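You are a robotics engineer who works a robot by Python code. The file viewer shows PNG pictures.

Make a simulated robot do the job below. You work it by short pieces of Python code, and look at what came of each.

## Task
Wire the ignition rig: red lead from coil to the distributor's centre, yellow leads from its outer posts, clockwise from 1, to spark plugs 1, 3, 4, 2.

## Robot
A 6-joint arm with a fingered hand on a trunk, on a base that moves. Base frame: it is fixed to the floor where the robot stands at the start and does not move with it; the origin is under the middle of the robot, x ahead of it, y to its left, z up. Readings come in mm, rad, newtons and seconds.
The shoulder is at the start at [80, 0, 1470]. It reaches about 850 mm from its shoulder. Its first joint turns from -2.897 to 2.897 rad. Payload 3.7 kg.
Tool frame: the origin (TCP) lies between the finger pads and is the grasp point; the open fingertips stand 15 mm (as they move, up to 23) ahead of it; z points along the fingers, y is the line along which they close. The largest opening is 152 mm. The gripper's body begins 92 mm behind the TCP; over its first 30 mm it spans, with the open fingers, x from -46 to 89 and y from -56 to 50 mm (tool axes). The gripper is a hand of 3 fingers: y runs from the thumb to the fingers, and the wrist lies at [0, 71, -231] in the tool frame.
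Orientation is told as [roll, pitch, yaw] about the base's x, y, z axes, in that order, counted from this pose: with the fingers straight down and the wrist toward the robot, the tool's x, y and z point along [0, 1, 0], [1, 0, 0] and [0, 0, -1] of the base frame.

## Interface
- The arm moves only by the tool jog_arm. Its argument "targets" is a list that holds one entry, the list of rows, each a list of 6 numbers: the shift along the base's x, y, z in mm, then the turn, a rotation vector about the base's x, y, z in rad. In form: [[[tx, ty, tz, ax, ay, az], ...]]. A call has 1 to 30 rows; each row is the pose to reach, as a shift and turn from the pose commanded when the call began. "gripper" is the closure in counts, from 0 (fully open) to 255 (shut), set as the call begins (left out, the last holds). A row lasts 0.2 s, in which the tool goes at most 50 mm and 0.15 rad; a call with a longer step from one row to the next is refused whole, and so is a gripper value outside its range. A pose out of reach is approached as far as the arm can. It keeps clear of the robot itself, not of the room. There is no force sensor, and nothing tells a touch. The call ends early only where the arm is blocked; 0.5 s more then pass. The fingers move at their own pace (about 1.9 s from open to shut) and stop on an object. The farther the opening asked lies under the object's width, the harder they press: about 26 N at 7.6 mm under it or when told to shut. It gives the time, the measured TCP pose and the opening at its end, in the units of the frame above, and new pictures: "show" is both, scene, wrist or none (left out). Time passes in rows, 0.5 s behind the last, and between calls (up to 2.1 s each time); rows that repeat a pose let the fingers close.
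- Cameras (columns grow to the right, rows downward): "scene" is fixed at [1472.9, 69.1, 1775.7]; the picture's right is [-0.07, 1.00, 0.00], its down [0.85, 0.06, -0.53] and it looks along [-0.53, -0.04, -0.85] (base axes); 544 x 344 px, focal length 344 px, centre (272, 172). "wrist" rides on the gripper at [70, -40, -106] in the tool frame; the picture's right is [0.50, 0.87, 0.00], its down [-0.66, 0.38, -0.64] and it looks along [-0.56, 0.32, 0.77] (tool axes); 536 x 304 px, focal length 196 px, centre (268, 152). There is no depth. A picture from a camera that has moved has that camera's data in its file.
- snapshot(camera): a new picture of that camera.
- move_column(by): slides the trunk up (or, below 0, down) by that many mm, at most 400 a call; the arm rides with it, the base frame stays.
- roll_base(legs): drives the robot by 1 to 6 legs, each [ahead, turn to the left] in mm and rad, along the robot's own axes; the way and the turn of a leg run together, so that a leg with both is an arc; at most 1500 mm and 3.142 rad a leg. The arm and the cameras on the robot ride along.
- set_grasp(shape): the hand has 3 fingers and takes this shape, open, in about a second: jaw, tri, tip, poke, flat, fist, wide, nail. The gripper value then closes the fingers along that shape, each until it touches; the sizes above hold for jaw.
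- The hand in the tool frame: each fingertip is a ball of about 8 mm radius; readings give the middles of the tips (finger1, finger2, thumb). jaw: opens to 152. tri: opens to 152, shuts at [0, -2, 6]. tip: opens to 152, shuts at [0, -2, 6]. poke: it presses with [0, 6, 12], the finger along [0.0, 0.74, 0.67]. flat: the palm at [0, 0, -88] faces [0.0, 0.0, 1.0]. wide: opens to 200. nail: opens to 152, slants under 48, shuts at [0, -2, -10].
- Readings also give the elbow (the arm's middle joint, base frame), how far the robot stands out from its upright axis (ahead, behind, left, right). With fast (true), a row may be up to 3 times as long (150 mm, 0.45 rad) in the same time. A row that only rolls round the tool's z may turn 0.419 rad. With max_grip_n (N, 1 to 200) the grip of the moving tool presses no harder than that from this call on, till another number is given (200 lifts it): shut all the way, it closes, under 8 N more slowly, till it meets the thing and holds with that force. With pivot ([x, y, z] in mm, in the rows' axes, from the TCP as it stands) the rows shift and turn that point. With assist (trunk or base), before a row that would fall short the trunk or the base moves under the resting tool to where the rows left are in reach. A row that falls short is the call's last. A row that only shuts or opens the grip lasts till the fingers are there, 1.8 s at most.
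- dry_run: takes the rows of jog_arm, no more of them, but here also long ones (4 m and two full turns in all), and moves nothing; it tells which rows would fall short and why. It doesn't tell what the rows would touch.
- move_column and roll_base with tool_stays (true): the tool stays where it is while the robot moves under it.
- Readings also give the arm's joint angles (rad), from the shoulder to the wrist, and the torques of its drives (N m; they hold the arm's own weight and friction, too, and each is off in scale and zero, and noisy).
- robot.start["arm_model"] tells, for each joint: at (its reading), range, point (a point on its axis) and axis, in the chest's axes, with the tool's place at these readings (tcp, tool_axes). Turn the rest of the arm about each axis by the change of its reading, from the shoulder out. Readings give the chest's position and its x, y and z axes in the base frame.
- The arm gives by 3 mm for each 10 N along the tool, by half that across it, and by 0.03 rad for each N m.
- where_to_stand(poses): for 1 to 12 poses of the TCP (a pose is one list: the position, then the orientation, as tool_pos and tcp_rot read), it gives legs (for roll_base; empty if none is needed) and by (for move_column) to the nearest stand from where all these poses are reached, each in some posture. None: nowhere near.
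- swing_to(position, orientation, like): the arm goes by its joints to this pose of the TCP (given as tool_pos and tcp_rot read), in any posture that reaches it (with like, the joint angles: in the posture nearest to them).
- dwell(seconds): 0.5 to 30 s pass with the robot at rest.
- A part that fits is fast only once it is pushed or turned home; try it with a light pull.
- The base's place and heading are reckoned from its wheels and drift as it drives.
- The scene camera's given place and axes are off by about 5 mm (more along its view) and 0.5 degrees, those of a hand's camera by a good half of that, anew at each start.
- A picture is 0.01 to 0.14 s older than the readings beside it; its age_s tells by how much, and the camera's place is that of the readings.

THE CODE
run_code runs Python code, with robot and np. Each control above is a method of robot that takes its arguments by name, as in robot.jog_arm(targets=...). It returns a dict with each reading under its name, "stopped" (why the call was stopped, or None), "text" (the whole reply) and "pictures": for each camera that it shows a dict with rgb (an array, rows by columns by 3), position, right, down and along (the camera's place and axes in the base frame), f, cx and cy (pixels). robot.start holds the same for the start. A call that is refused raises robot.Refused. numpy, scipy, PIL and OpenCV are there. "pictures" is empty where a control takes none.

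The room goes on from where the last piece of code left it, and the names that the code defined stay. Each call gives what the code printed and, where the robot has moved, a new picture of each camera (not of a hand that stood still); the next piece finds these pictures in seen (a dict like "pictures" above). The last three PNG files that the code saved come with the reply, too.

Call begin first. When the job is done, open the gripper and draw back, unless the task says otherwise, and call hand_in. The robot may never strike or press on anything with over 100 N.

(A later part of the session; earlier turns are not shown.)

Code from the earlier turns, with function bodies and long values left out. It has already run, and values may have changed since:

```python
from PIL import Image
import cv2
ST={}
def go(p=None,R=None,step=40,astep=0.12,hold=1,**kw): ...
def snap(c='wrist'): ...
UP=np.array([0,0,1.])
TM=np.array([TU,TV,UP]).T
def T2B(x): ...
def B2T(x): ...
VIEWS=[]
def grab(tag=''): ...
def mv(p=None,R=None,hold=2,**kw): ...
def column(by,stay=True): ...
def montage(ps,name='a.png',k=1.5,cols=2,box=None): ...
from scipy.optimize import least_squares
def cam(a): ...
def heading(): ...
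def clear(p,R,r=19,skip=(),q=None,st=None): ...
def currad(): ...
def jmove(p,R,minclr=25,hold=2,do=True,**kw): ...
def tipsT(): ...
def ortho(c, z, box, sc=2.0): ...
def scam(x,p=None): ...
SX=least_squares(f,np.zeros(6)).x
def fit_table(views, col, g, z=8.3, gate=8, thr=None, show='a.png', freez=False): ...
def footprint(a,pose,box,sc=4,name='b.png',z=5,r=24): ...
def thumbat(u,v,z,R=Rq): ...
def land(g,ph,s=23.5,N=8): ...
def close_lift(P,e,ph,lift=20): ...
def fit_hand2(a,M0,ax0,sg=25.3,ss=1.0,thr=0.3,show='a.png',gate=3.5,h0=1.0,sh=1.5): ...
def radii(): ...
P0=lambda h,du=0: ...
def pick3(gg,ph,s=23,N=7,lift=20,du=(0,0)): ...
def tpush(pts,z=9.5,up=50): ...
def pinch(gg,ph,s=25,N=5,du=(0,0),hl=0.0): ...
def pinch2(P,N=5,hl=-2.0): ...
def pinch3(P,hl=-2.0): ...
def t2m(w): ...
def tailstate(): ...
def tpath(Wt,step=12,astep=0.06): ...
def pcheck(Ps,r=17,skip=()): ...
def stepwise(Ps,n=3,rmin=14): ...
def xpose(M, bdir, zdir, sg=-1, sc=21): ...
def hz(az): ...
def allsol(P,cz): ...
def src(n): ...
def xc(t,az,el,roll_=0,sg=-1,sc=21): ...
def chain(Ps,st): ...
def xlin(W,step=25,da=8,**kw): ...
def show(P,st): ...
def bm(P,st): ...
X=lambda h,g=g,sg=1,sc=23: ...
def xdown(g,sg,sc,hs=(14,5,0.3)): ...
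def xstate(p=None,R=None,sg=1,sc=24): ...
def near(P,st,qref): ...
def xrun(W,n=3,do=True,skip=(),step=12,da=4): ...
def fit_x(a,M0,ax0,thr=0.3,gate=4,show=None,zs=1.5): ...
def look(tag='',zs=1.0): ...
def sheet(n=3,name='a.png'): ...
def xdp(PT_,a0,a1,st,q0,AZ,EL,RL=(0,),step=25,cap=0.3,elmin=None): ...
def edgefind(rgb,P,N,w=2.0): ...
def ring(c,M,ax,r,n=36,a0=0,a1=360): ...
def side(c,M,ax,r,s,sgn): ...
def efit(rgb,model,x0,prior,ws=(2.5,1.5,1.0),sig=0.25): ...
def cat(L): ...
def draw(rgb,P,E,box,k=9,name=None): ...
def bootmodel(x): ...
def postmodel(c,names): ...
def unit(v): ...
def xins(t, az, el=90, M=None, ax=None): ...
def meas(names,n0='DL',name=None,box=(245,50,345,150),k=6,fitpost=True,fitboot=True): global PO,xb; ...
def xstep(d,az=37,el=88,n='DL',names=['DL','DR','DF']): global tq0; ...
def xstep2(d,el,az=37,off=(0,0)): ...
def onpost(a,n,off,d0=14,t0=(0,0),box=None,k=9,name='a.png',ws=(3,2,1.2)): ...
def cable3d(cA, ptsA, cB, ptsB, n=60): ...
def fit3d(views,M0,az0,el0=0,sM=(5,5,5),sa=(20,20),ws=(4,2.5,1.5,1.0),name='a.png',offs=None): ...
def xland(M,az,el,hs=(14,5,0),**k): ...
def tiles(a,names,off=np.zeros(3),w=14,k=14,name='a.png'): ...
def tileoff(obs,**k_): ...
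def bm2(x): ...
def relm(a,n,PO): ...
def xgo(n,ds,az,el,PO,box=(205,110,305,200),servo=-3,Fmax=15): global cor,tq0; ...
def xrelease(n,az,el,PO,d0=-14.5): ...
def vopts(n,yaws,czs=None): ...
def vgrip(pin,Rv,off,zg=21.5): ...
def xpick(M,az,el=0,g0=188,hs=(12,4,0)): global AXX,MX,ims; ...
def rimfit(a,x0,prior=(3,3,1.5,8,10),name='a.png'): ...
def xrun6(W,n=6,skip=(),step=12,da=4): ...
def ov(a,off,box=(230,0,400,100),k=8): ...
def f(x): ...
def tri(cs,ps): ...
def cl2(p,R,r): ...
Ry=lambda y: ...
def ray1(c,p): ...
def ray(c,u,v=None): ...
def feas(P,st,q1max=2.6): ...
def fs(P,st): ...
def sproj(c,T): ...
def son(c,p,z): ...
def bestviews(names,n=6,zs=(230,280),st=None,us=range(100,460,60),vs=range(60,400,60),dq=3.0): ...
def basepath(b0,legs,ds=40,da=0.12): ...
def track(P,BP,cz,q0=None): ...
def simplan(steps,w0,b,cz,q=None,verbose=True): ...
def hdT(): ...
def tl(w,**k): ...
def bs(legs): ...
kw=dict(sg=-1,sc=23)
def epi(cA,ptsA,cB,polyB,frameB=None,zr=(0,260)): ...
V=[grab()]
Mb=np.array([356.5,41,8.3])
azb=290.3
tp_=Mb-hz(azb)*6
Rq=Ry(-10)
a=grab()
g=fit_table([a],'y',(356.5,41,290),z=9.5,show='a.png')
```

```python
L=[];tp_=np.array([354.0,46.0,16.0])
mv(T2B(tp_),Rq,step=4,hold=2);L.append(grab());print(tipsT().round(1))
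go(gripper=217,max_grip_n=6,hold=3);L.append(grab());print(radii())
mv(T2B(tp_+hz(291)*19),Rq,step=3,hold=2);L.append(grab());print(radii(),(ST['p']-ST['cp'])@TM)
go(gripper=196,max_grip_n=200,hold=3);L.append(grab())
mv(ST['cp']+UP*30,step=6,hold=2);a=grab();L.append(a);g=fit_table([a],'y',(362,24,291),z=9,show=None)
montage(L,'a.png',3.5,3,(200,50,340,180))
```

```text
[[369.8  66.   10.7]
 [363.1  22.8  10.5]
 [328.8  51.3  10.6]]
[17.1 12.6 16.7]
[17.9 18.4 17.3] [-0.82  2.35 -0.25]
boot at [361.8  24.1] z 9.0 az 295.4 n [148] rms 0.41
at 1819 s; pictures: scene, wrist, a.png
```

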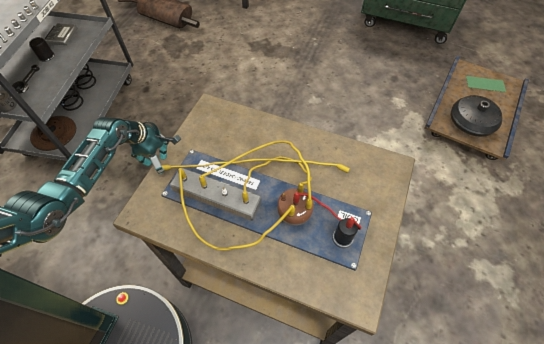

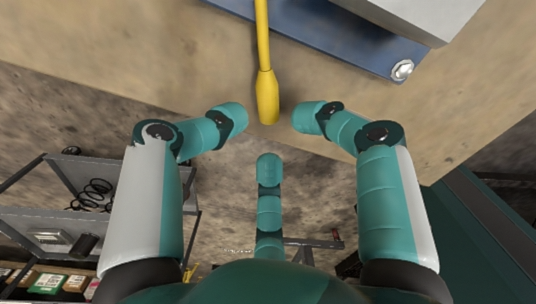

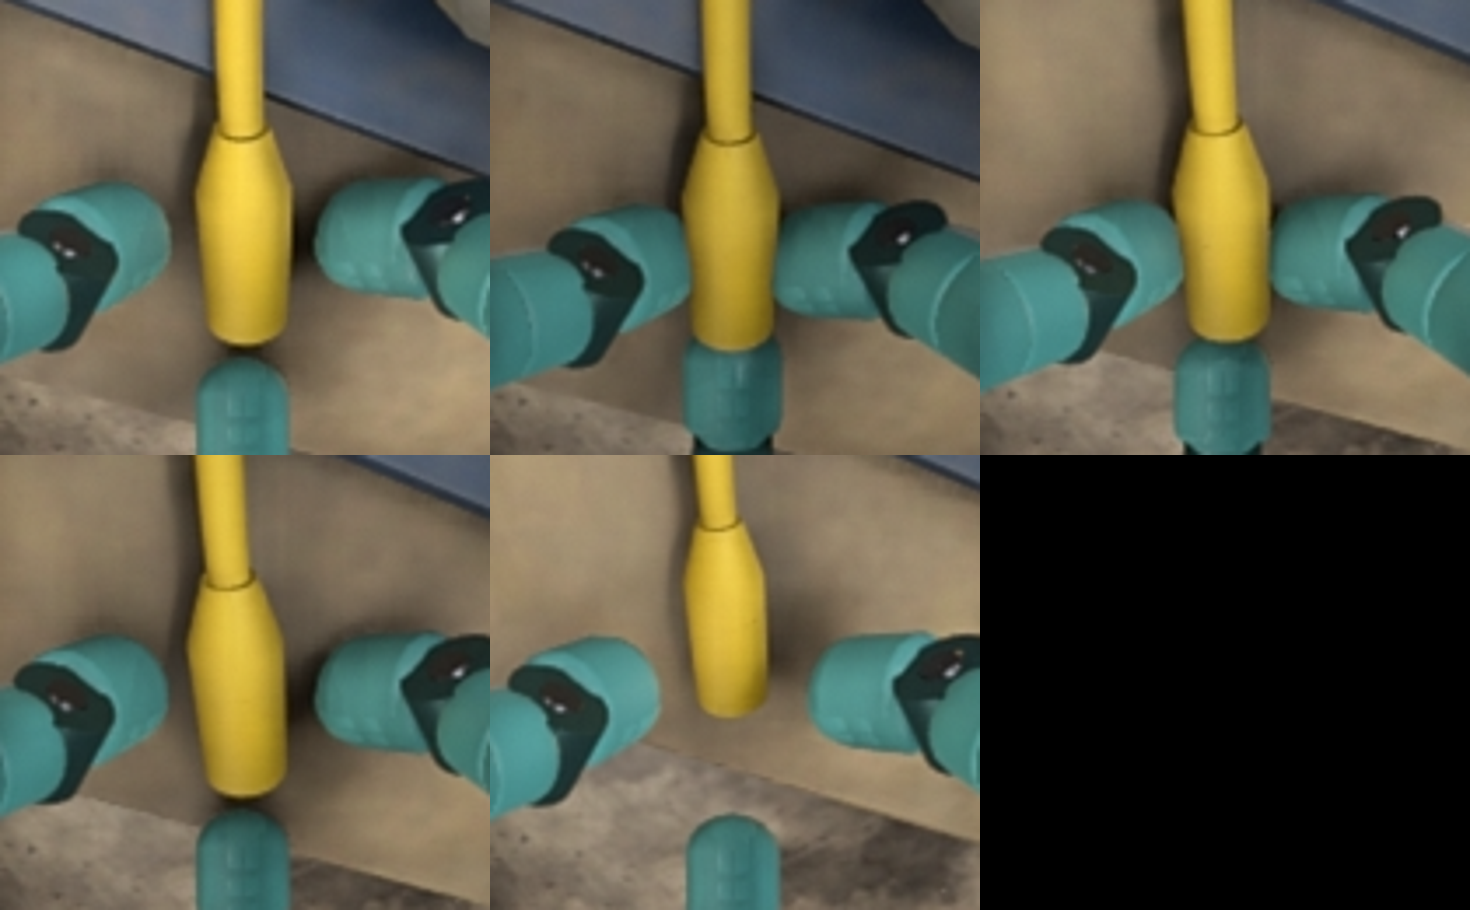

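```python
mv(T2B([385,40,200]),Ry(-18),step=20,hold=0,gripper=215)
jmove(*xc([400,140,230],320,30,**kw));jmove(*xc([370,290,270],345,50,**kw));Va=grab()
jmove(*xc([470,290,150],345,80,**kw));Vb=grab()
save_=lambda v,n:Image.fromarray(cv2.resize(v['rgb'],None,fx=3,fy=3,interpolation=cv2.INTER_CUBIC)).save(n)
save_(Va,'a.png');save_(Vb,'b.png');s=snap('scene');montage([s],'c.png',5,1,(120,100,400,270))
```

```text
jpath 42 clear (115.0, 'P4', 12) box [269. -24. 201.] [390. 171. 336.] q [-1.3   0.45  0.    1.9   0.39 -1.58  2.04]
jpath 6 clear (119.3, 'P3', 12) box [361. 178. 249.] [381. 297. 291.] q [-0.87  0.57  0.    1.65  0.95 -1.61  1.22]
jpath 7 clear (80.7, 'P1', 12) box [371. 294. 174.] [473. 297. 268.] q [-0.61  0.05  0.    1.55  1.43 -1.35  0.18]
at 1834 s; pictures: scene, wrist, a.png, b.png, c.png
```

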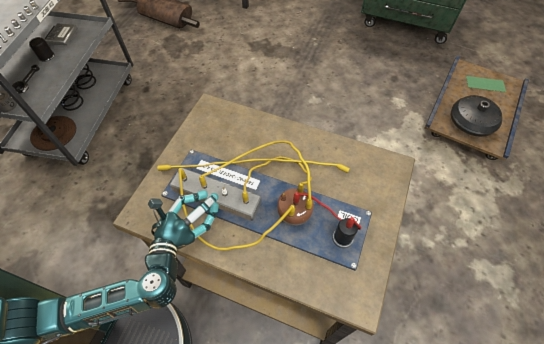

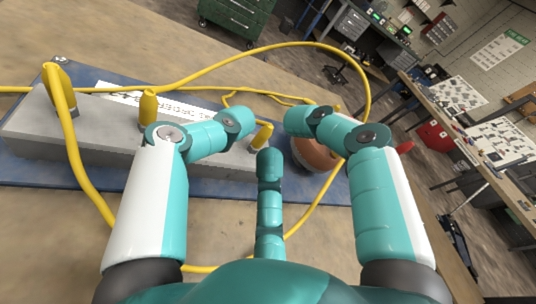

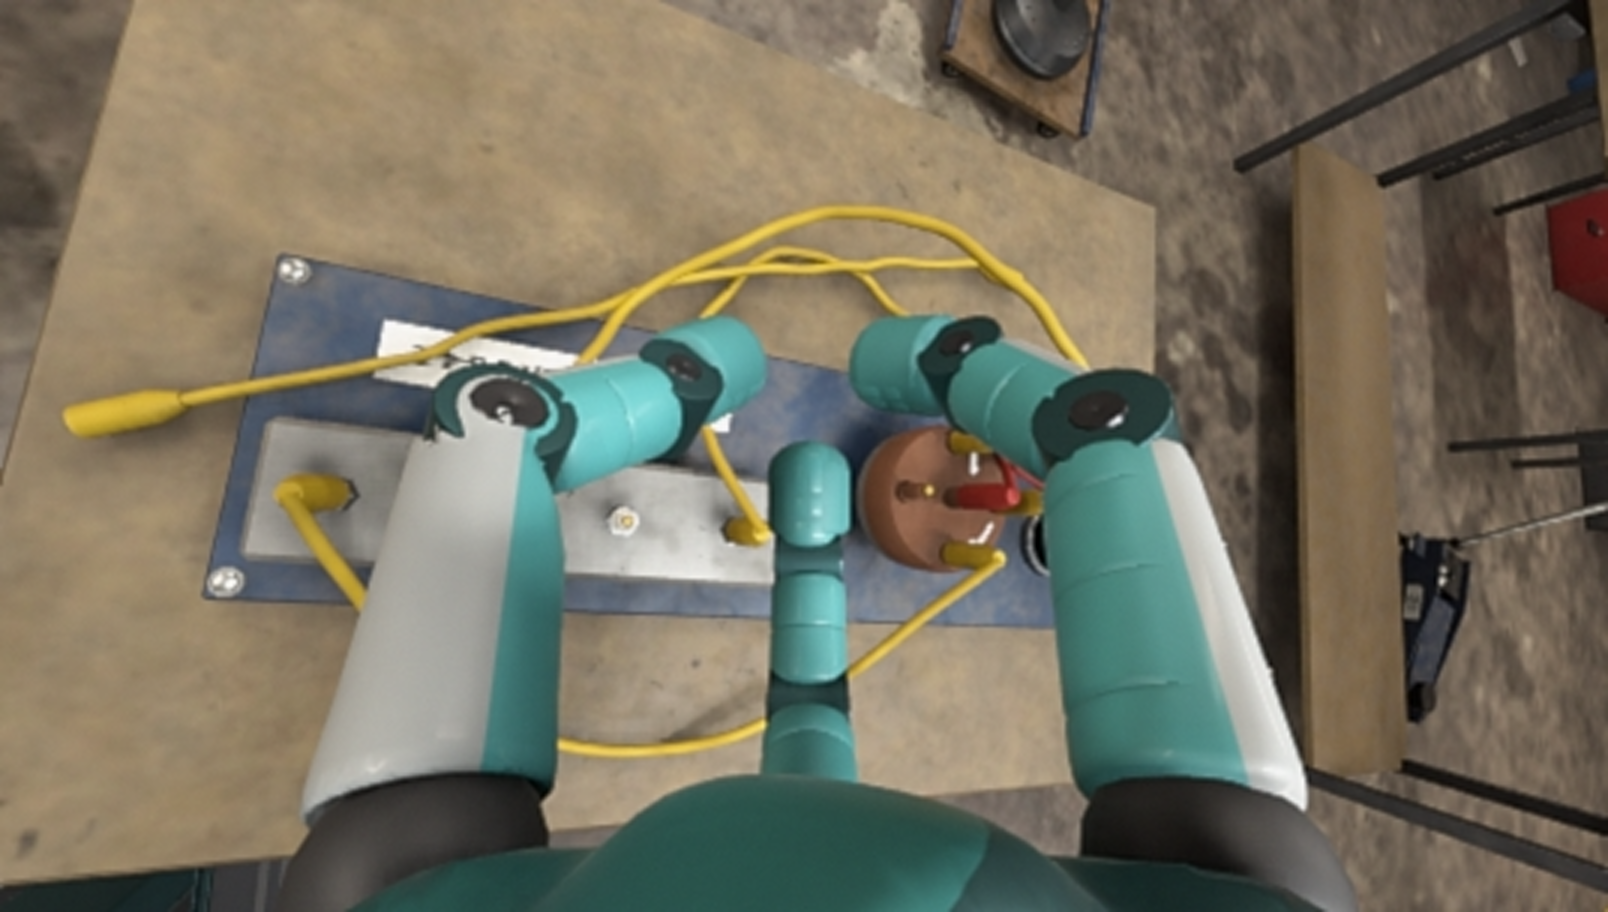

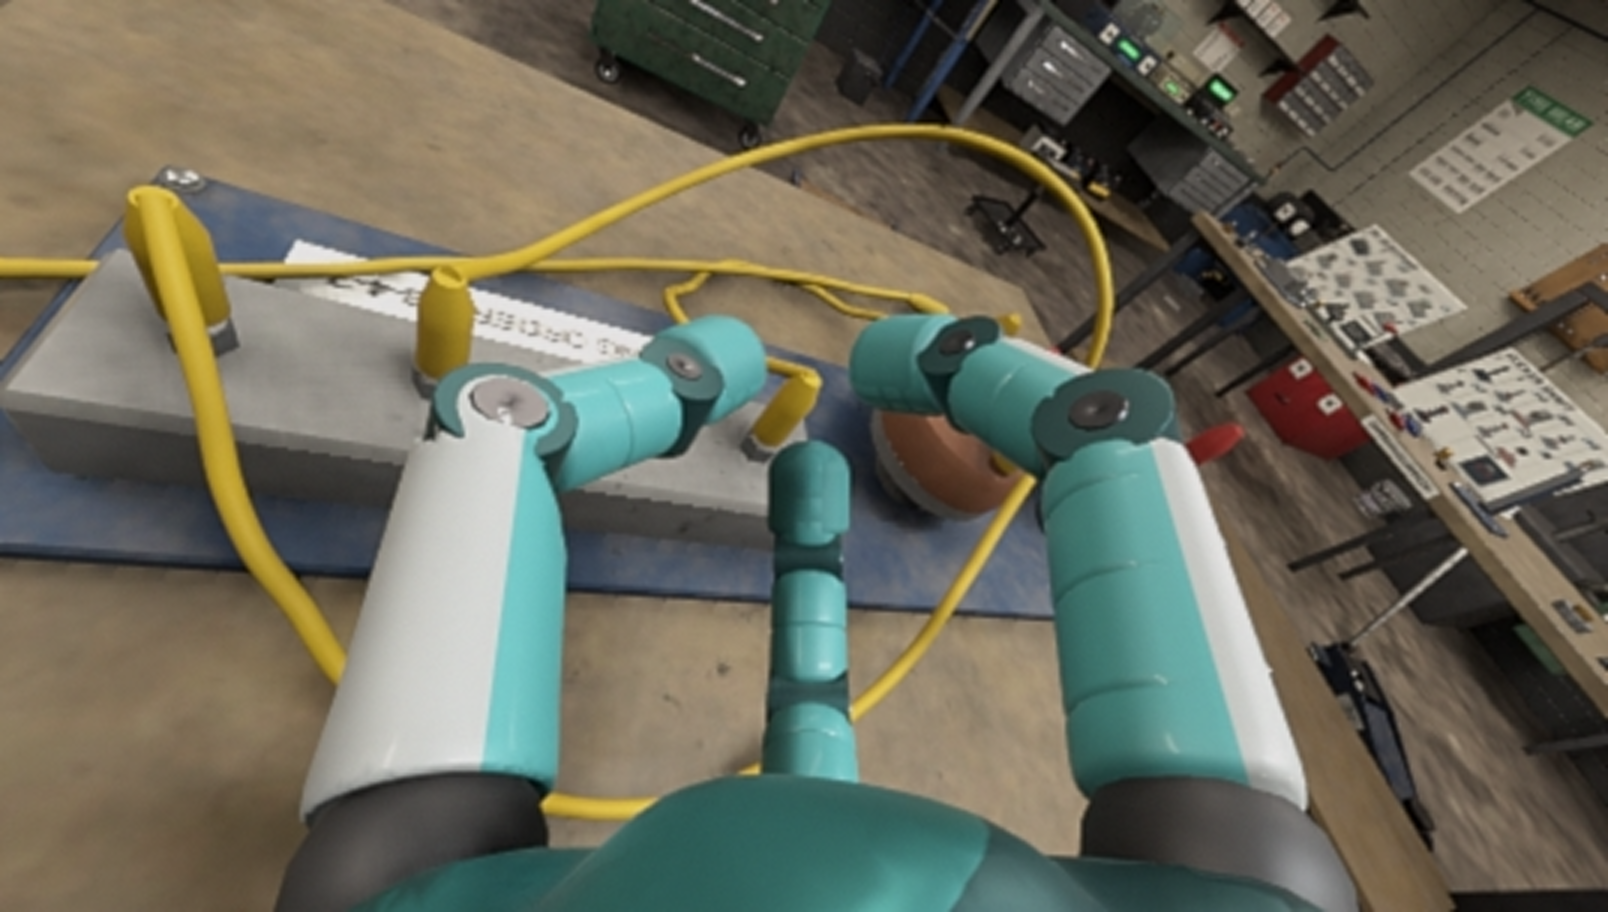

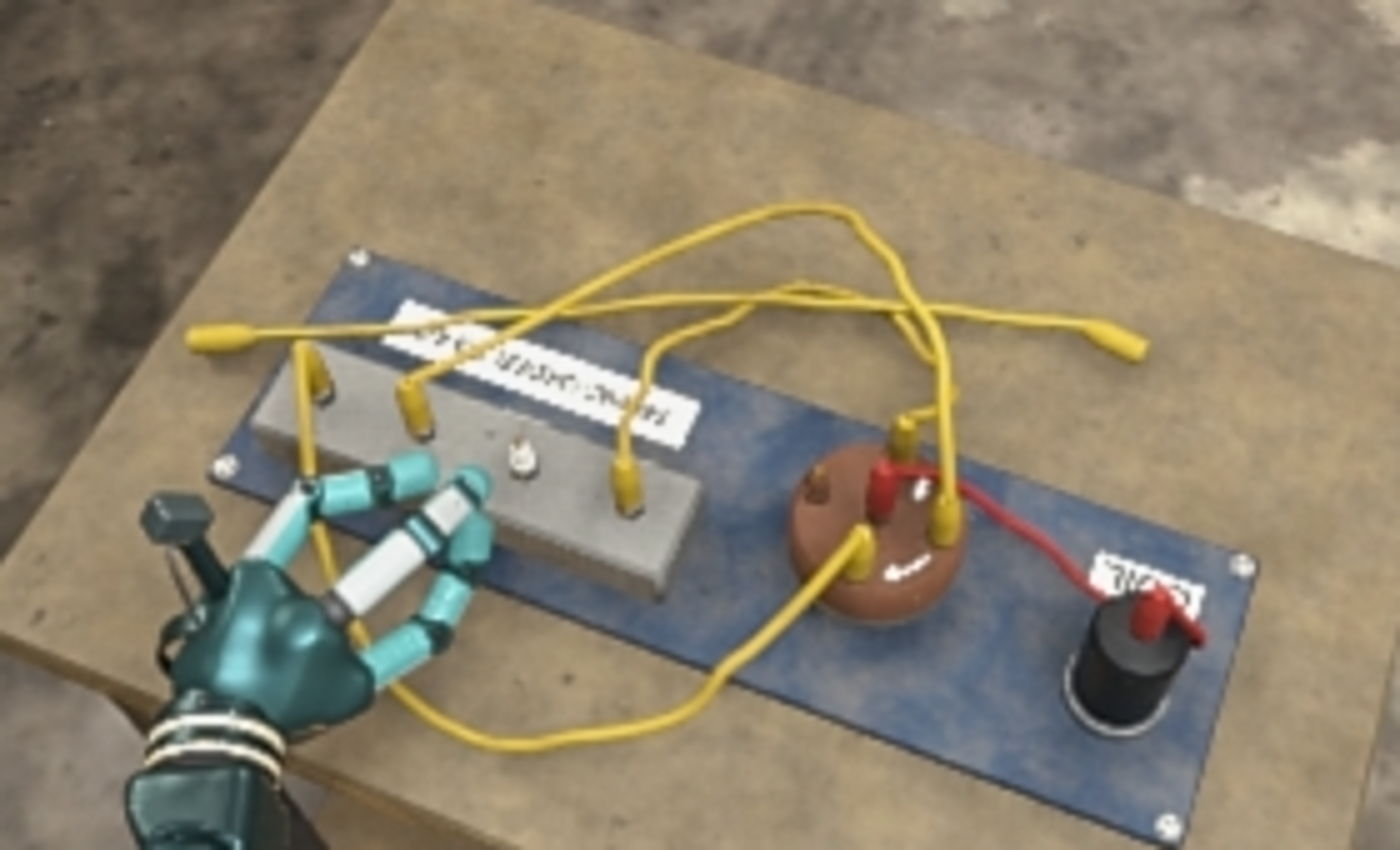

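```python
cA,cB=cam(Va),cam(Vb);sc_=scam(SX,s)
y3a=np.array([(590,355),(630,302),(680,270),(740,243),(790,220),(840,211),(900,215),(950,232),(1000,272),(1045,310),(1080,360)])/3
y3b=np.array([(460,272),(520,258),(600,220),(700,177),(800,145),(870,131),(940,131),(1000,148),(1060,188),(1095,240),(1106,300),(1095,360)])/3
Y3=epi(cA,y3a,cB,y3b,zr=(40,260));print(Y3.round())
y1a=np.array([(68,420),(185,400),(300,380),(420,355),(480,330),(610,305),(700,276),(780,267),(860,266),(960,264)])/3
print(np.array([son(cA,p,7) for p in y1a]).round()[:,:2].tolist(),son(sc_,np.array([1143,350])/5+[120,100],8),son(sc_,np.array([1090,325])/5+[120,100],8))
y4a=np.array([(290,495),(330,560),(360,600),(570,746),(650,751),(760,724),(860,668),(930,615),(995,562)])/3
y4b=np.array([(155,200),(190,330),(215,450),(250,550),(335,675),(550,805),(650,808),(745,772),(860,710),(930,630),(985,550),(1025,485)])/3
Y4=epi(cA,y4a,cB,y4b,zr=(0,140));print(Y4.round())
```

```text
[[301. 253.  78.   0.]
 [263. 271.  68.   0.]
 [241. 295.  78.   0.]
 [224. 324.  95.   0.]
 [208. 349. 106.   0.]
 [204. 373. 124.   0.]
 [210. 398. 148.   0.]
 [222. 419. 164.   0.]
 [245. 439. 181.   0.]
 [262. 464. 187.   0.]
 [284. 487. 188.   0.]]
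[[363.0, 23.0], [346.0, 63.0], [327.0, 109.0], [302.0, 162.0], [280.0, 190.0], [246.0, 263.0], [211.0, 320.0], [188.0, 378.0], [170.0, 445.0], [142.0, 542.0]] [142.34 597.66   8.  ] [136.58 560.55   8.  ]
[[389. 147. 104.   0.]
 [416. 159.  85.   0.]
 [436. 167.  60.   0.]
 [528. 275.   4.   1.]
 [530. 323.  12.   0.]
 [510. 388.  32.   0.]
 [466. 435.  73.   0.]
 [427. 462. 105.   0.]
 [393. 535.  75.   6.]]
at 1834 s; pictures: none, as the robot has not moved
```

```python
kw=dict(sg=-1,sc=24)
WP=[[362,24,16,302,0],[362,30,60,306,5],[360,60,140,313,20],[365,120,190,326,40],[375,200,190,340,60],[385,265,152,347,80],[387,281,112,347,85]]
b0=(*B2T(ST['chest'])[:2],hdT())
for cz in (1360,1385):print(cz,simplan([('tool',w) for w in WP]+[('tool',[387,281,64,347,86])],[362,24,8,302,0],b0,cz))
```

```text
tool [362, 24, 16, 302, 0] m 0.61 (6.5, 'table') base [913.6, -22.0, 1.6] q [-1.4  0.6  0.9  0.5 -1.   2.4]
tool [362, 30, 60, 306, 5] m 0.60 (17.8, 'block') base [913.6, -22.0, 1.6] q [-1.5  0.6  1.2  0.4 -1.2  2.4]
tool [360, 60, 140, 313, 20] m 0.61 (38.1, 'block') base [913.6, -22.0, 1.6] q [-1.5  0.6  1.5  0.3 -1.4  2.3]
tool [365, 120, 190, 326, 40] m 0.60 (59.6, 'P4') base [913.6, -22.0, 1.6] q [-1.4  0.4  1.9  0.4 -1.4  1.9]
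tool [375, 200, 190, 340, 60] m 0.63 (74.8, 'P3') base [913.6, -22.0, 1.6] q [-1.1  0.3  1.9  0.8 -1.3  1.2]
tool [385, 265, 152, 347, 80] m 0.71 (57.3, 'P2') base [913.6, -22.0, 1.6] q [-0.8  0.2  1.5  1.4 -1.2  0.3]
tool [387, 281, 112, 347, 85] m 0.82 (21.3, 'P2') base [913.6, -22.0, 1.6] q [-0.8  0.2  1.2  1.5 -1.2 -0. ]
tool [387, 281, 64, 347, 86] m 0.81 (-3.0, 'block') base [913.6, -22.0, 1.6] q [-0.8  0.3  0.9  1.6 -1.2 -0.3]
1360 0.5975799785979587
tool [362, 24, 16, 302, 0] m 0.67 (6.5, 'table') base [913.6, -22.0, 1.6] q [-1.4  0.7  0.8  0.5 -0.9  2.3]
tool [362, 30, 60, 306, 5] m 0.64 (17.8, 'block') base [913.6, -22.0, 1.6] q [-1.5  0.6  1.1  0.4 -1.1  2.4]
tool [360, 60, 140, 313, 20] m 0.65 (38.1, 'block') base [913.6, -22.0, 1.6] q [-1.5  0.5  1.5  0.3 -1.3  2.3]
tool [365, 120, 190, 326, 40] m 0.68 (59.6, 'P4') base [913.6, -22.0, 1.6] q [-1.4  0.4  1.8  0.4 -1.3  1.8]
tool [375, 200, 190, 340, 60] m 0.71 (74.8, 'P3') base [913.6, -22.0, 1.6] q [-1.1  0.2  1.8  0.8 -1.2  1.1]
tool [385, 265, 152, 347, 80] m 0.78 (57.3, 'P2') base [913.6, -22.0, 1.6] q [-0.8  0.2  1.4  1.4 -1.2  0.2]
tool [387, 281, 112, 347, 85] m 0.82 (21.3, 'P2') base [913.6, -22.0, 1.6] q [-0.8  0.3  1.1  1.6 -1.2 -0.1]
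tool [387, 281, 64, 347, 86] m 0.68 (-3.0, 'block') base [913.6, -22.0, 1.6] q [-0.8  0.4  0.7  1.7 -1.2 -0.5]
1385 0.6401421701582084
at 1834 s; pictures: none, as the robot has not moved
```

```python
jmove(*xc([400,200,220],335,50,**kw));jmove(*xc([365,40,150],302,0,**kw),gripper=192);column(1372-ST['chest'][2],stay=False)
mv(*xc([362,24,60],302,0,**kw),step=12,hold=2);V=[grab()]
mv(*xc([362,24,26],302,0,**kw),step=8,hold=3);V.append(grab());print(radii())
g=fit_table(V,'y',(362,24,295),z=8.8,show='a.png')
Mx=np.array([g[0],g[1],8.3])+hz(g[2]+90)*2.0
footprint(V[1],xc(Mx,g[2]+6.5,0,**kw),(310,410,-10,110),7,r=27)
```

```text
jpath 8 clear (68.6, 'P3', 24) box [392. 209. 174.] [456. 281. 242.] q [-1.09  0.27  0.    1.95  0.69 -1.39  1.44]
jpath 9 clear (42.8, 'P4', 12) box [356.  63. 156.] [383. 199. 225.] q [-1.41  0.65  0.    1.26  0.41 -1.35  2.52]
[26.3 26.3 26.7]
boot at [363.7   22.17] z 8.8 az 294.0 n [73, 77] rms 0.59
at 1844 s; pictures: scene, wrist, a.png, b.png
```

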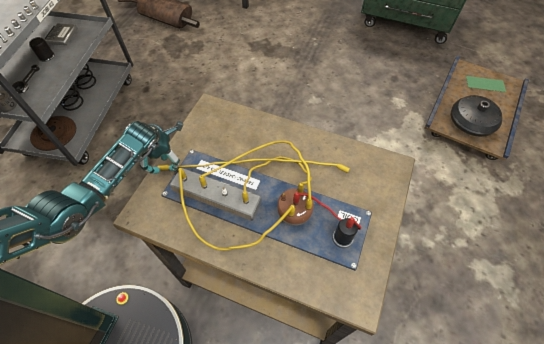

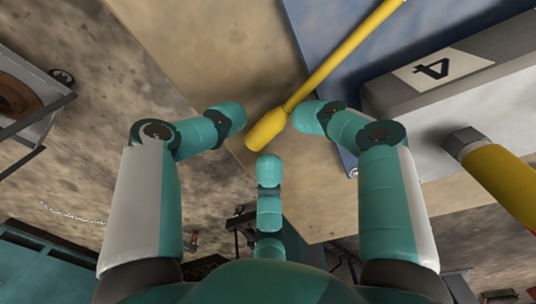

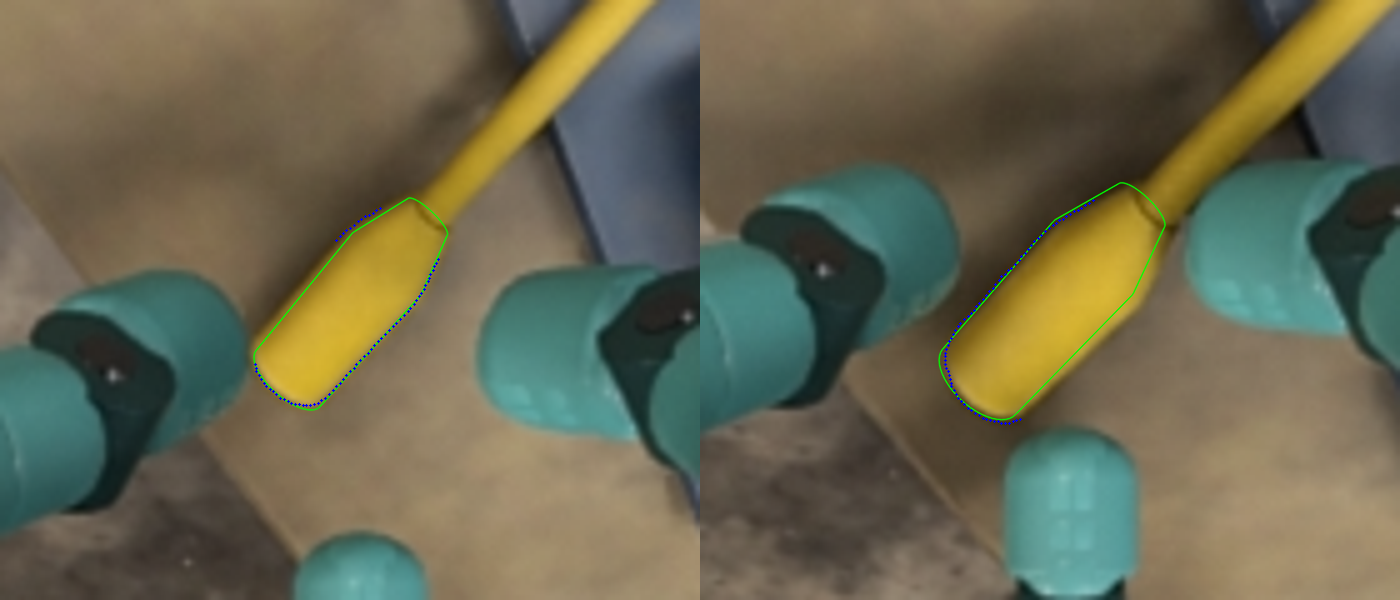

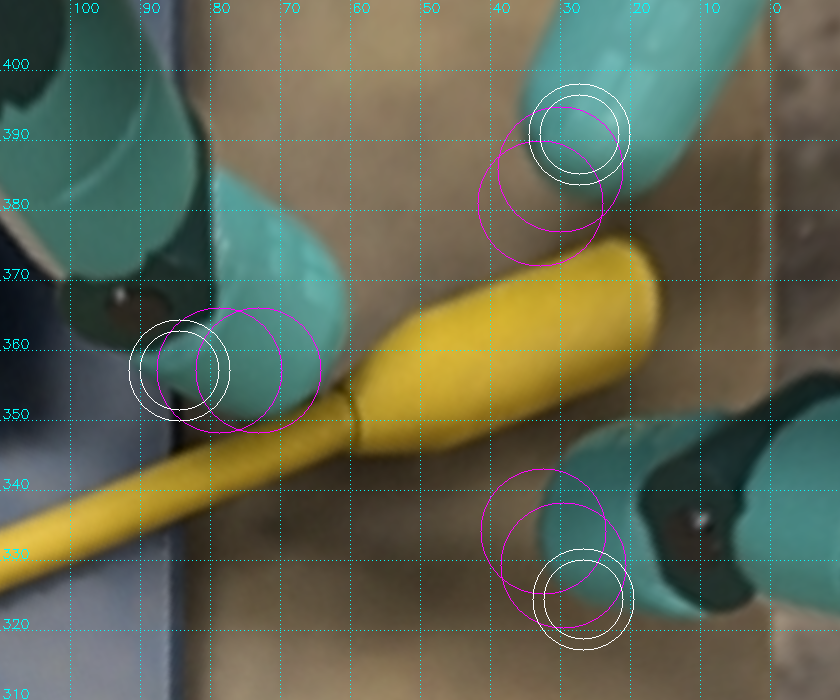

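```python
x1=rimfit(V[1],[365,22.5,9.5,294,2],prior=(3,3,2,6,4),name='a.png');x0_=rimfit(V[0],[365,22.5,9.5,294,2],prior=(3,3,2,6,4),name='b.png')
cs=[cam(v) for v in V];print(tri(cs,[np.array(p) for p in ((283.5,104.5),(286,110))]))
montage(V,'c.png',8,2,(230,80,320,165))
```

```text
[360.8  26.   12.7 295.7   8.7] [0.6 0.4 1.  1.1 2.6] rms 0.09
[360.1  24.4  13.2 293.9   4.6] [0.6 0.5 1.2 0.9 2.7] rms 0.07
[ 497.29   13.25 -281.32]
at 1844 s; pictures: a.png, b.png, c.png
```

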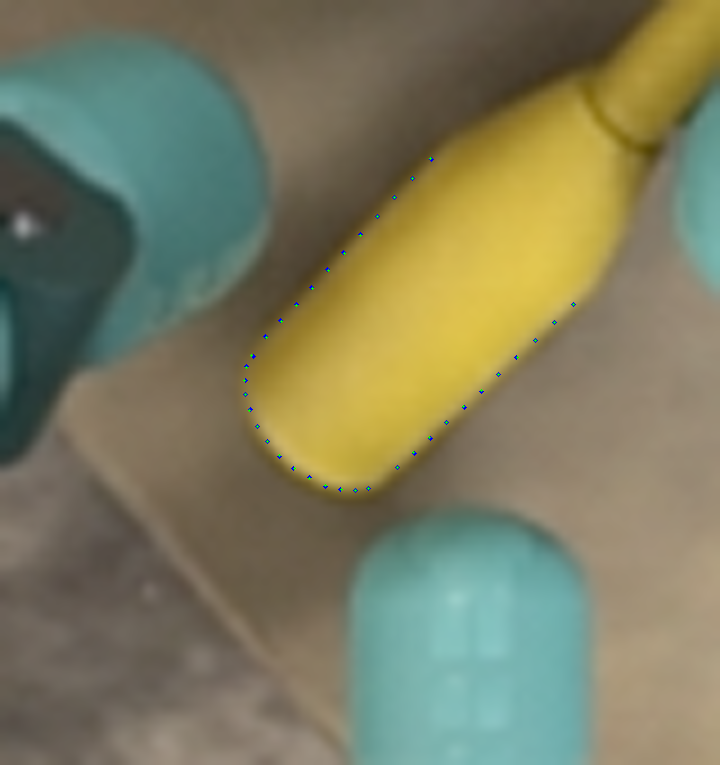

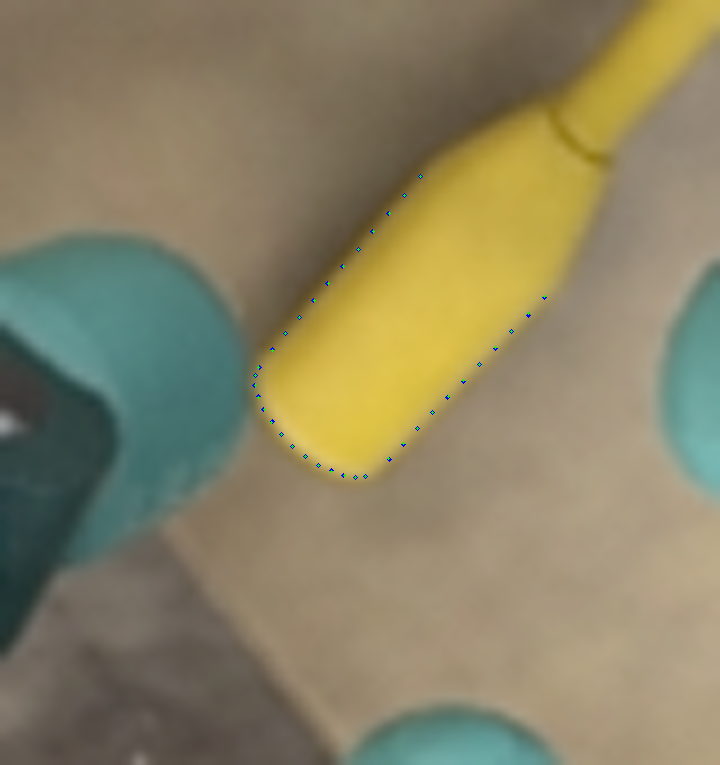

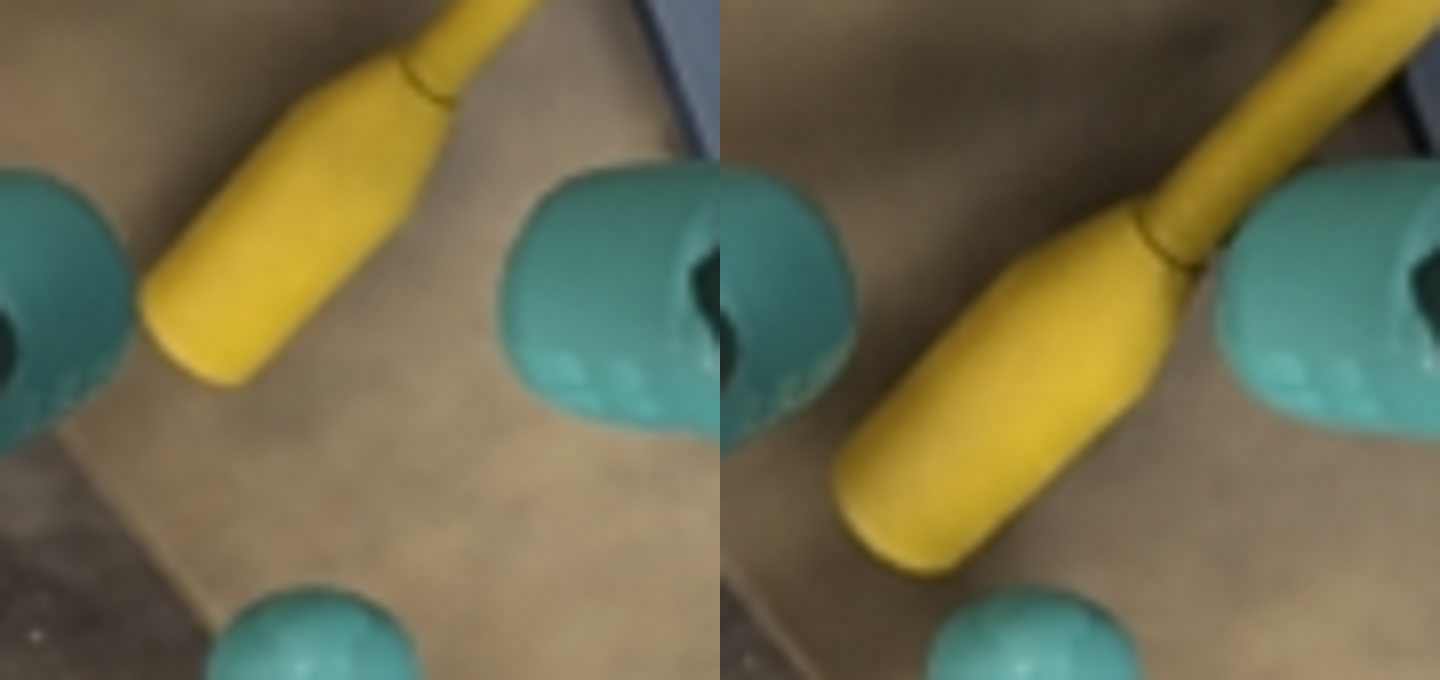

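```python
mv(*xc([375,24,45],330,0,**kw),step=8,hold=3);V.append(grab());print(clear(ST['p'],ST['R'],27))
def multifit(V,x0,prior=(3,3,4,6,6),name='a.png'):
    cs=[cam(v) for v in V];x=np.array(x0,float);x0=x.copy()
    def un(x):
        e=np.radians(x[4]);return T2B(x[:3]),TM@(-hz(x[3])*np.cos(e)+np.array([0,0,np.sin(e)]))
    def m(x,c):
        M,ax=un(x);front=(c['position']-M)@ax<0;e2=np.cross(ax,unit(np.cross(ax,M-c['position'])));rng=(10,170) if e2@(M-c['position'])<0 else (190,350)
        return cat([side(c,M,ax,8.15,np.arange(2,27,2.5),s_) for s_ in (1,-1)]+[ring(c,M,ax,8.15,24) if front else ring(c,M,ax,8.15,14,*rng)])
    D=np.zeros(3*len(V))
    for w in (3.5,2.5,1.5,1):
        E=[edgefind(c['rgb'],*m(x+np.r_[D[3*i:3*i+3],0,0],c),w) for i,c in enumerate(cs)]
        def f(y):
            x,D=y[:5],y[5:];o=[]
            for i,(c,(e,ok)) in enumerate(zip(cs,E)):
                P,N=m(x+np.r_[D[3*i:3*i+3],0,0],c);o.append((((P-e)*N).sum(1)[ok]+0)/0.3)
            return np.r_[np.concatenate(o),(x-x0)/prior,D/0.6]
        r=least_squares(f,np.r_[x,D],loss='soft_l1');x,D=r.x[:5],r.x[5:]
    print(x.round(1),np.sqrt(np.diag(np.linalg.inv(r.jac.T@r.jac)))[:5].round(1),D.round(1));L=[]
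    for i,(c,(e,ok)) in enumerate(zip(cs,E)):
        P,N=m(x+np.r_[D[3*i:3*i+3],0,0],c);b=P.mean(0).astype(int);L.append(draw(c['rgb'],P,e[ok],(b[0]-35,b[1]-40,b[0]+35,b[1]+35),8))
    Image.fromarray(np.hstack(L)).save(name);return x
xb3=multifit(V,[361,25,12,294.5,5])
```

```text
(32.3, 'plate', 0)
[360.3  24.8  13.2 294.8   6.6] [0.5 0.6 0.7 0.6 1.4] [-0.3 -0.1  0.1  0.2  1.2  0.1  0.1 -0.6 -0.1]
at 1846 s; pictures: scene, wrist, a.png
```

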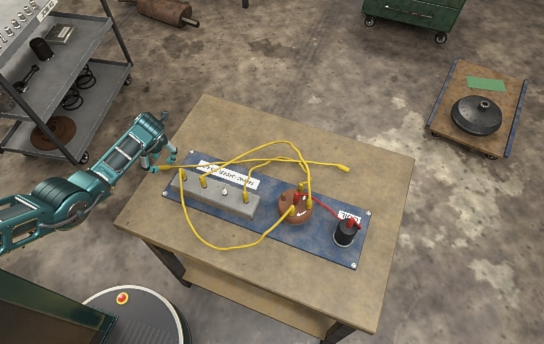

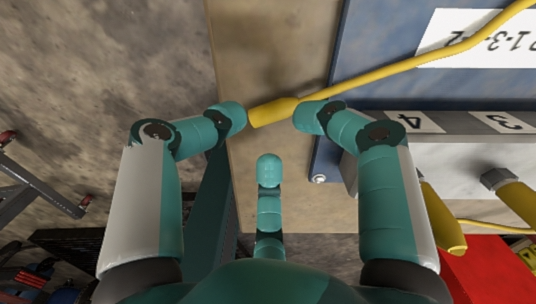

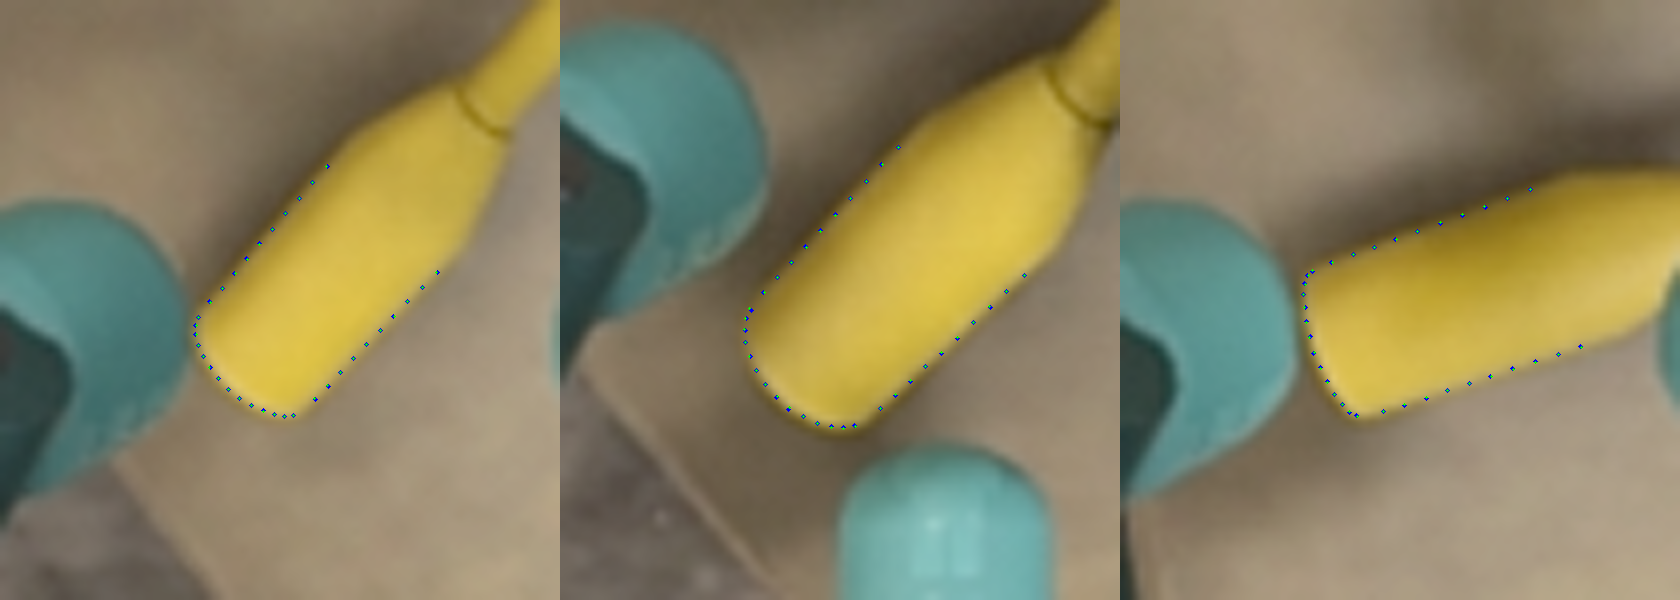

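```python
for i in range(568,576):print(i,xstate(VIEWS[i]['tp'],VIEWS[i]['tR'],sg=-1,sc=22).round(1))
w=xstate(VIEWS[574]['tp'],VIEWS[574]['tR'],sg=-1,sc=22)
multifit([VIEWS[i] for i in (571,572,573,574)],[w[0],w[1],8.3,w[3],0])
```

```text
568 [426.9 229.  266.8 -89.1  -0.1]
569 [127.4 111.2 284.2 148.7  -0.1]
570 [ 50.6 119.  112.2 -88.5  -0.2]
571 [ 50.6 120.   46.4 -88.4  -0.1]
572 [ 55.5 120.3  34.9 -82.   -0.2]
573 [ 54.  118.4  11.2 -81.8  -0.2]
574 [ 54.5 119.3   9.9 -81.8  -0.1]
575 [ 54.  118.9   9.8 -81.6  -0.2]
Traceback (most recent call last):
  File "code369", line 3, in <module>
    multifit([VIEWS[i] for i in (571,572,573,574)],[w[0],w[1],8.3,w[3],0])
    ~~~~~~~~^^^^^^^^^^^^^^^^^^^^^^^^^^^^^^^^^^^^^^^^^^^^^^^^^^^^^^^^^^^^^^
  File "code368", line 17, in multifit
    r=least_squares(f,np.r_[x,D],loss='soft_l1');x,D=r.x[:5],r.x[5:]
  File "code368", line 15, in f
    P,N=m(x+np.r_[D[3*i:3*i+3],0,0],c);o.append((((P-e)*N).sum(1)[ok]+0)/0.3)
                                                   ~^~
ValueError: operands could not be broadcast together with shapes (44,2) (34,2)
at 1846 s; pictures: none, as the robot has not moved
```

```python
def multifit(V,x0,prior=(3,3,4,6,6),name='a.png'):
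    cs=[cam(v) for v in V];x=np.array(x0,float);x0=x.copy()
    def un(x):
        e=np.radians(x[4]);return T2B(x[:3]),TM@(-hz(x[3])*np.cos(e)+np.array([0,0,np.sin(e)]))
    M0,a0=un(x0)
    def m(x,c):
        M,ax=un(x);front=(c['position']-M0)@a0<0;e2=np.cross(a0,unit(np.cross(a0,M0-c['position'])));rng=(10,170) if e2@(M0-c['position'])<0 else (190,350)
        return cat([side(c,M,ax,8.15,np.arange(2,27,2.5),s_) for s_ in (1,-1)]+[ring(c,M,ax,8.15,24) if front else ring(c,M,ax,8.15,14,*rng)])
    D=np.zeros(3*len(V))
    for w in (3.5,2.5,1.5,1):
        E=[edgefind(c['rgb'],*m(x+np.r_[D[3*i:3*i+3],0,0],c),w) for i,c in enumerate(cs)]
        def f(y):
            x,D=y[:5],y[5:];o=[]
            for i,(c,(e,ok)) in enumerate(zip(cs,E)):
                P,N=m(x+np.r_[D[3*i:3*i+3],0,0],c);o.append((((P-e)*N).sum(1)[ok]+0)/0.3)
            return np.r_[np.concatenate(o),(x-x0)/prior,D/0.6]
        r=least_squares(f,np.r_[x,D],loss='soft_l1');x,D=r.x[:5],r.x[5:]
    print(x.round(1),np.sqrt(np.diag(np.linalg.inv(r.jac.T@r.jac)))[:5].round(1),D.round(1));L=[]
    for i,(c,(e,ok)) in enumerate(zip(cs,E)):
        P,N=m(x+np.r_[D[3*i:3*i+3],0,0],c);b=P.mean(0).astype(int);L.append(draw(c['rgb'],P,e[ok],(b[0]-35,b[1]-40,b[0]+35,b[1]+35),8))
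    Image.fromarray(np.hstack(L)).save(name);return x
multifit([VIEWS[i] for i in (571,572,573)],[54.5,119,9.9,278,0]);print('table z in this frame is 1.8; flat boot would be 9.9')
```

```text
[ 55.3 120.3  11.5 277.4   0. ] [0.6 0.6 0.8 0.5 1.6] [ 1.2  0.5 -0.7  0.  -0.9  0.2 -1.3  0.2  0.3]
table z in this frame is 1.8; flat boot would be 9.9
at 1846 s; pictures: a.png
```

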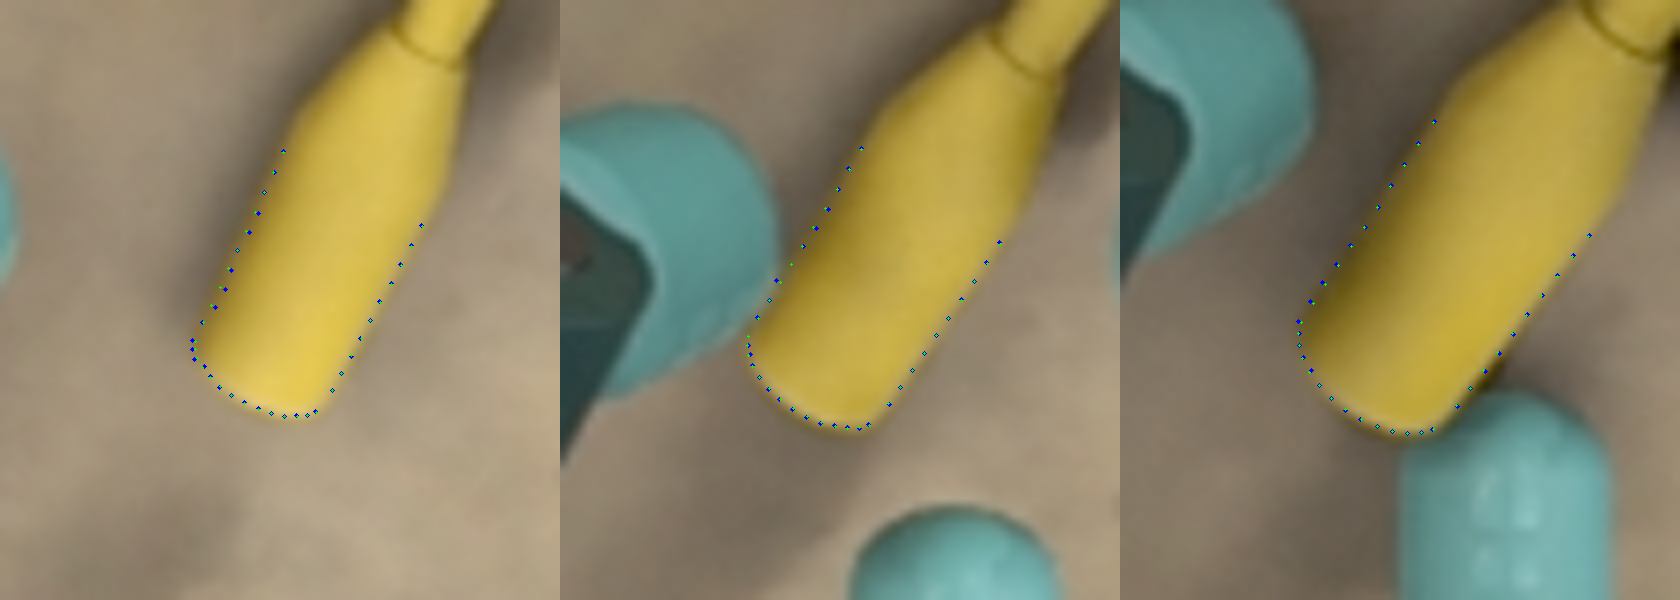

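```python
Mx=np.array([361.2,24.1,10.7])+hz(294.8+90)*3.0
mv(*xc(Mx+[0,0,26],301.3,4.5,**kw),step=8,hold=0)
ok=xpick(Mx,301.3,4.5,g0=192,hs=(14,5,0));print(ok,radii())
```

```text
h 14 err [-0.2  0.6  0.1] tips z [27.2 24.4 25.7] [26.3 26.3 26.7]
h 5 err [0.7 1.3 0.3] tips z [18.  15.2 16.5] [26.3 26.3 26.7]
h 0 err [-0.5  0.2  0.3] tips z [13.  10.1 11.5] [26.3 26.3 26.7]
open [[22.6, 13.4, 6.4], [-22.8, 13.1, 5.9], [0.9, -26.7, 6.4]] M [-19.82  -7.45   2.16] ax [ 0.99  0.06 -0.13] dist [20.74 20.98 21.53] s [42.68 -2.22 18.83] dz [9.71 3.46 6.65] n 134
4.5 [[15.7, 8.9, 5.9], [-15.8, 9.2, 5.0], [0.4, -18.7, 7.0]] M [-22.9   -6.36   4.35] ax [ 1.    0.05 -0.02] dist [13.65 15.24 13.79] s [39.23  7.81 22.63] dz [2.44 0.83 3.16] n 70
[13.1 11.6 10.8]
up [[15.7, 8.9, 5.9], [-15.8, 9.2, 5.0], [0.4, -18.7, 7.0]] M [-22.6   -6.69   3.81] ax [ 1.    0.05 -0.02] dist [13.81 15.56 13.68] s [39.03  7.61 22.28] dz [2.71 1.31 3.54] n 67
7 [[13.6, 7.3, 4.8], [-14.3, 7.7, 5.1], [0.3, -18.9, 6.7]] M [-21.77  -7.9    4.02] ax [ 1.    0.05 -0.06] dist [13.75 15.3  12.67] s [35.96  8.14 21.32] dz [2.78 1.53 3.87] n 62
9.5 [[12.1, 7.0, 3.4], [-12.0, 6.0, 3.6], [0.3, -18.9, 6.7]] M [-22.46  -8.5    4.24] ax [ 1.    0.04 -0.04] dist [14.01 14.04 11.83] s [35.2  11.09 22.19] dz [ 0.47 -0.23  3.29] n 53
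12 [[11.2, 6.8, 4.3], [-12.0, 6.0, 3.6], [0.3, -18.9, 6.7]] M [-23.29  -8.46   4.96] ax [ 1.    0.04 -0.03] dist [13.82 14.02 11.64] s [35.09 11.91 23.09] dz [ 0.22 -1.06  2.32] n 50
True [13.1 13.4 18.9]
at 1857 s; pictures: scene, wrist, a.png
```

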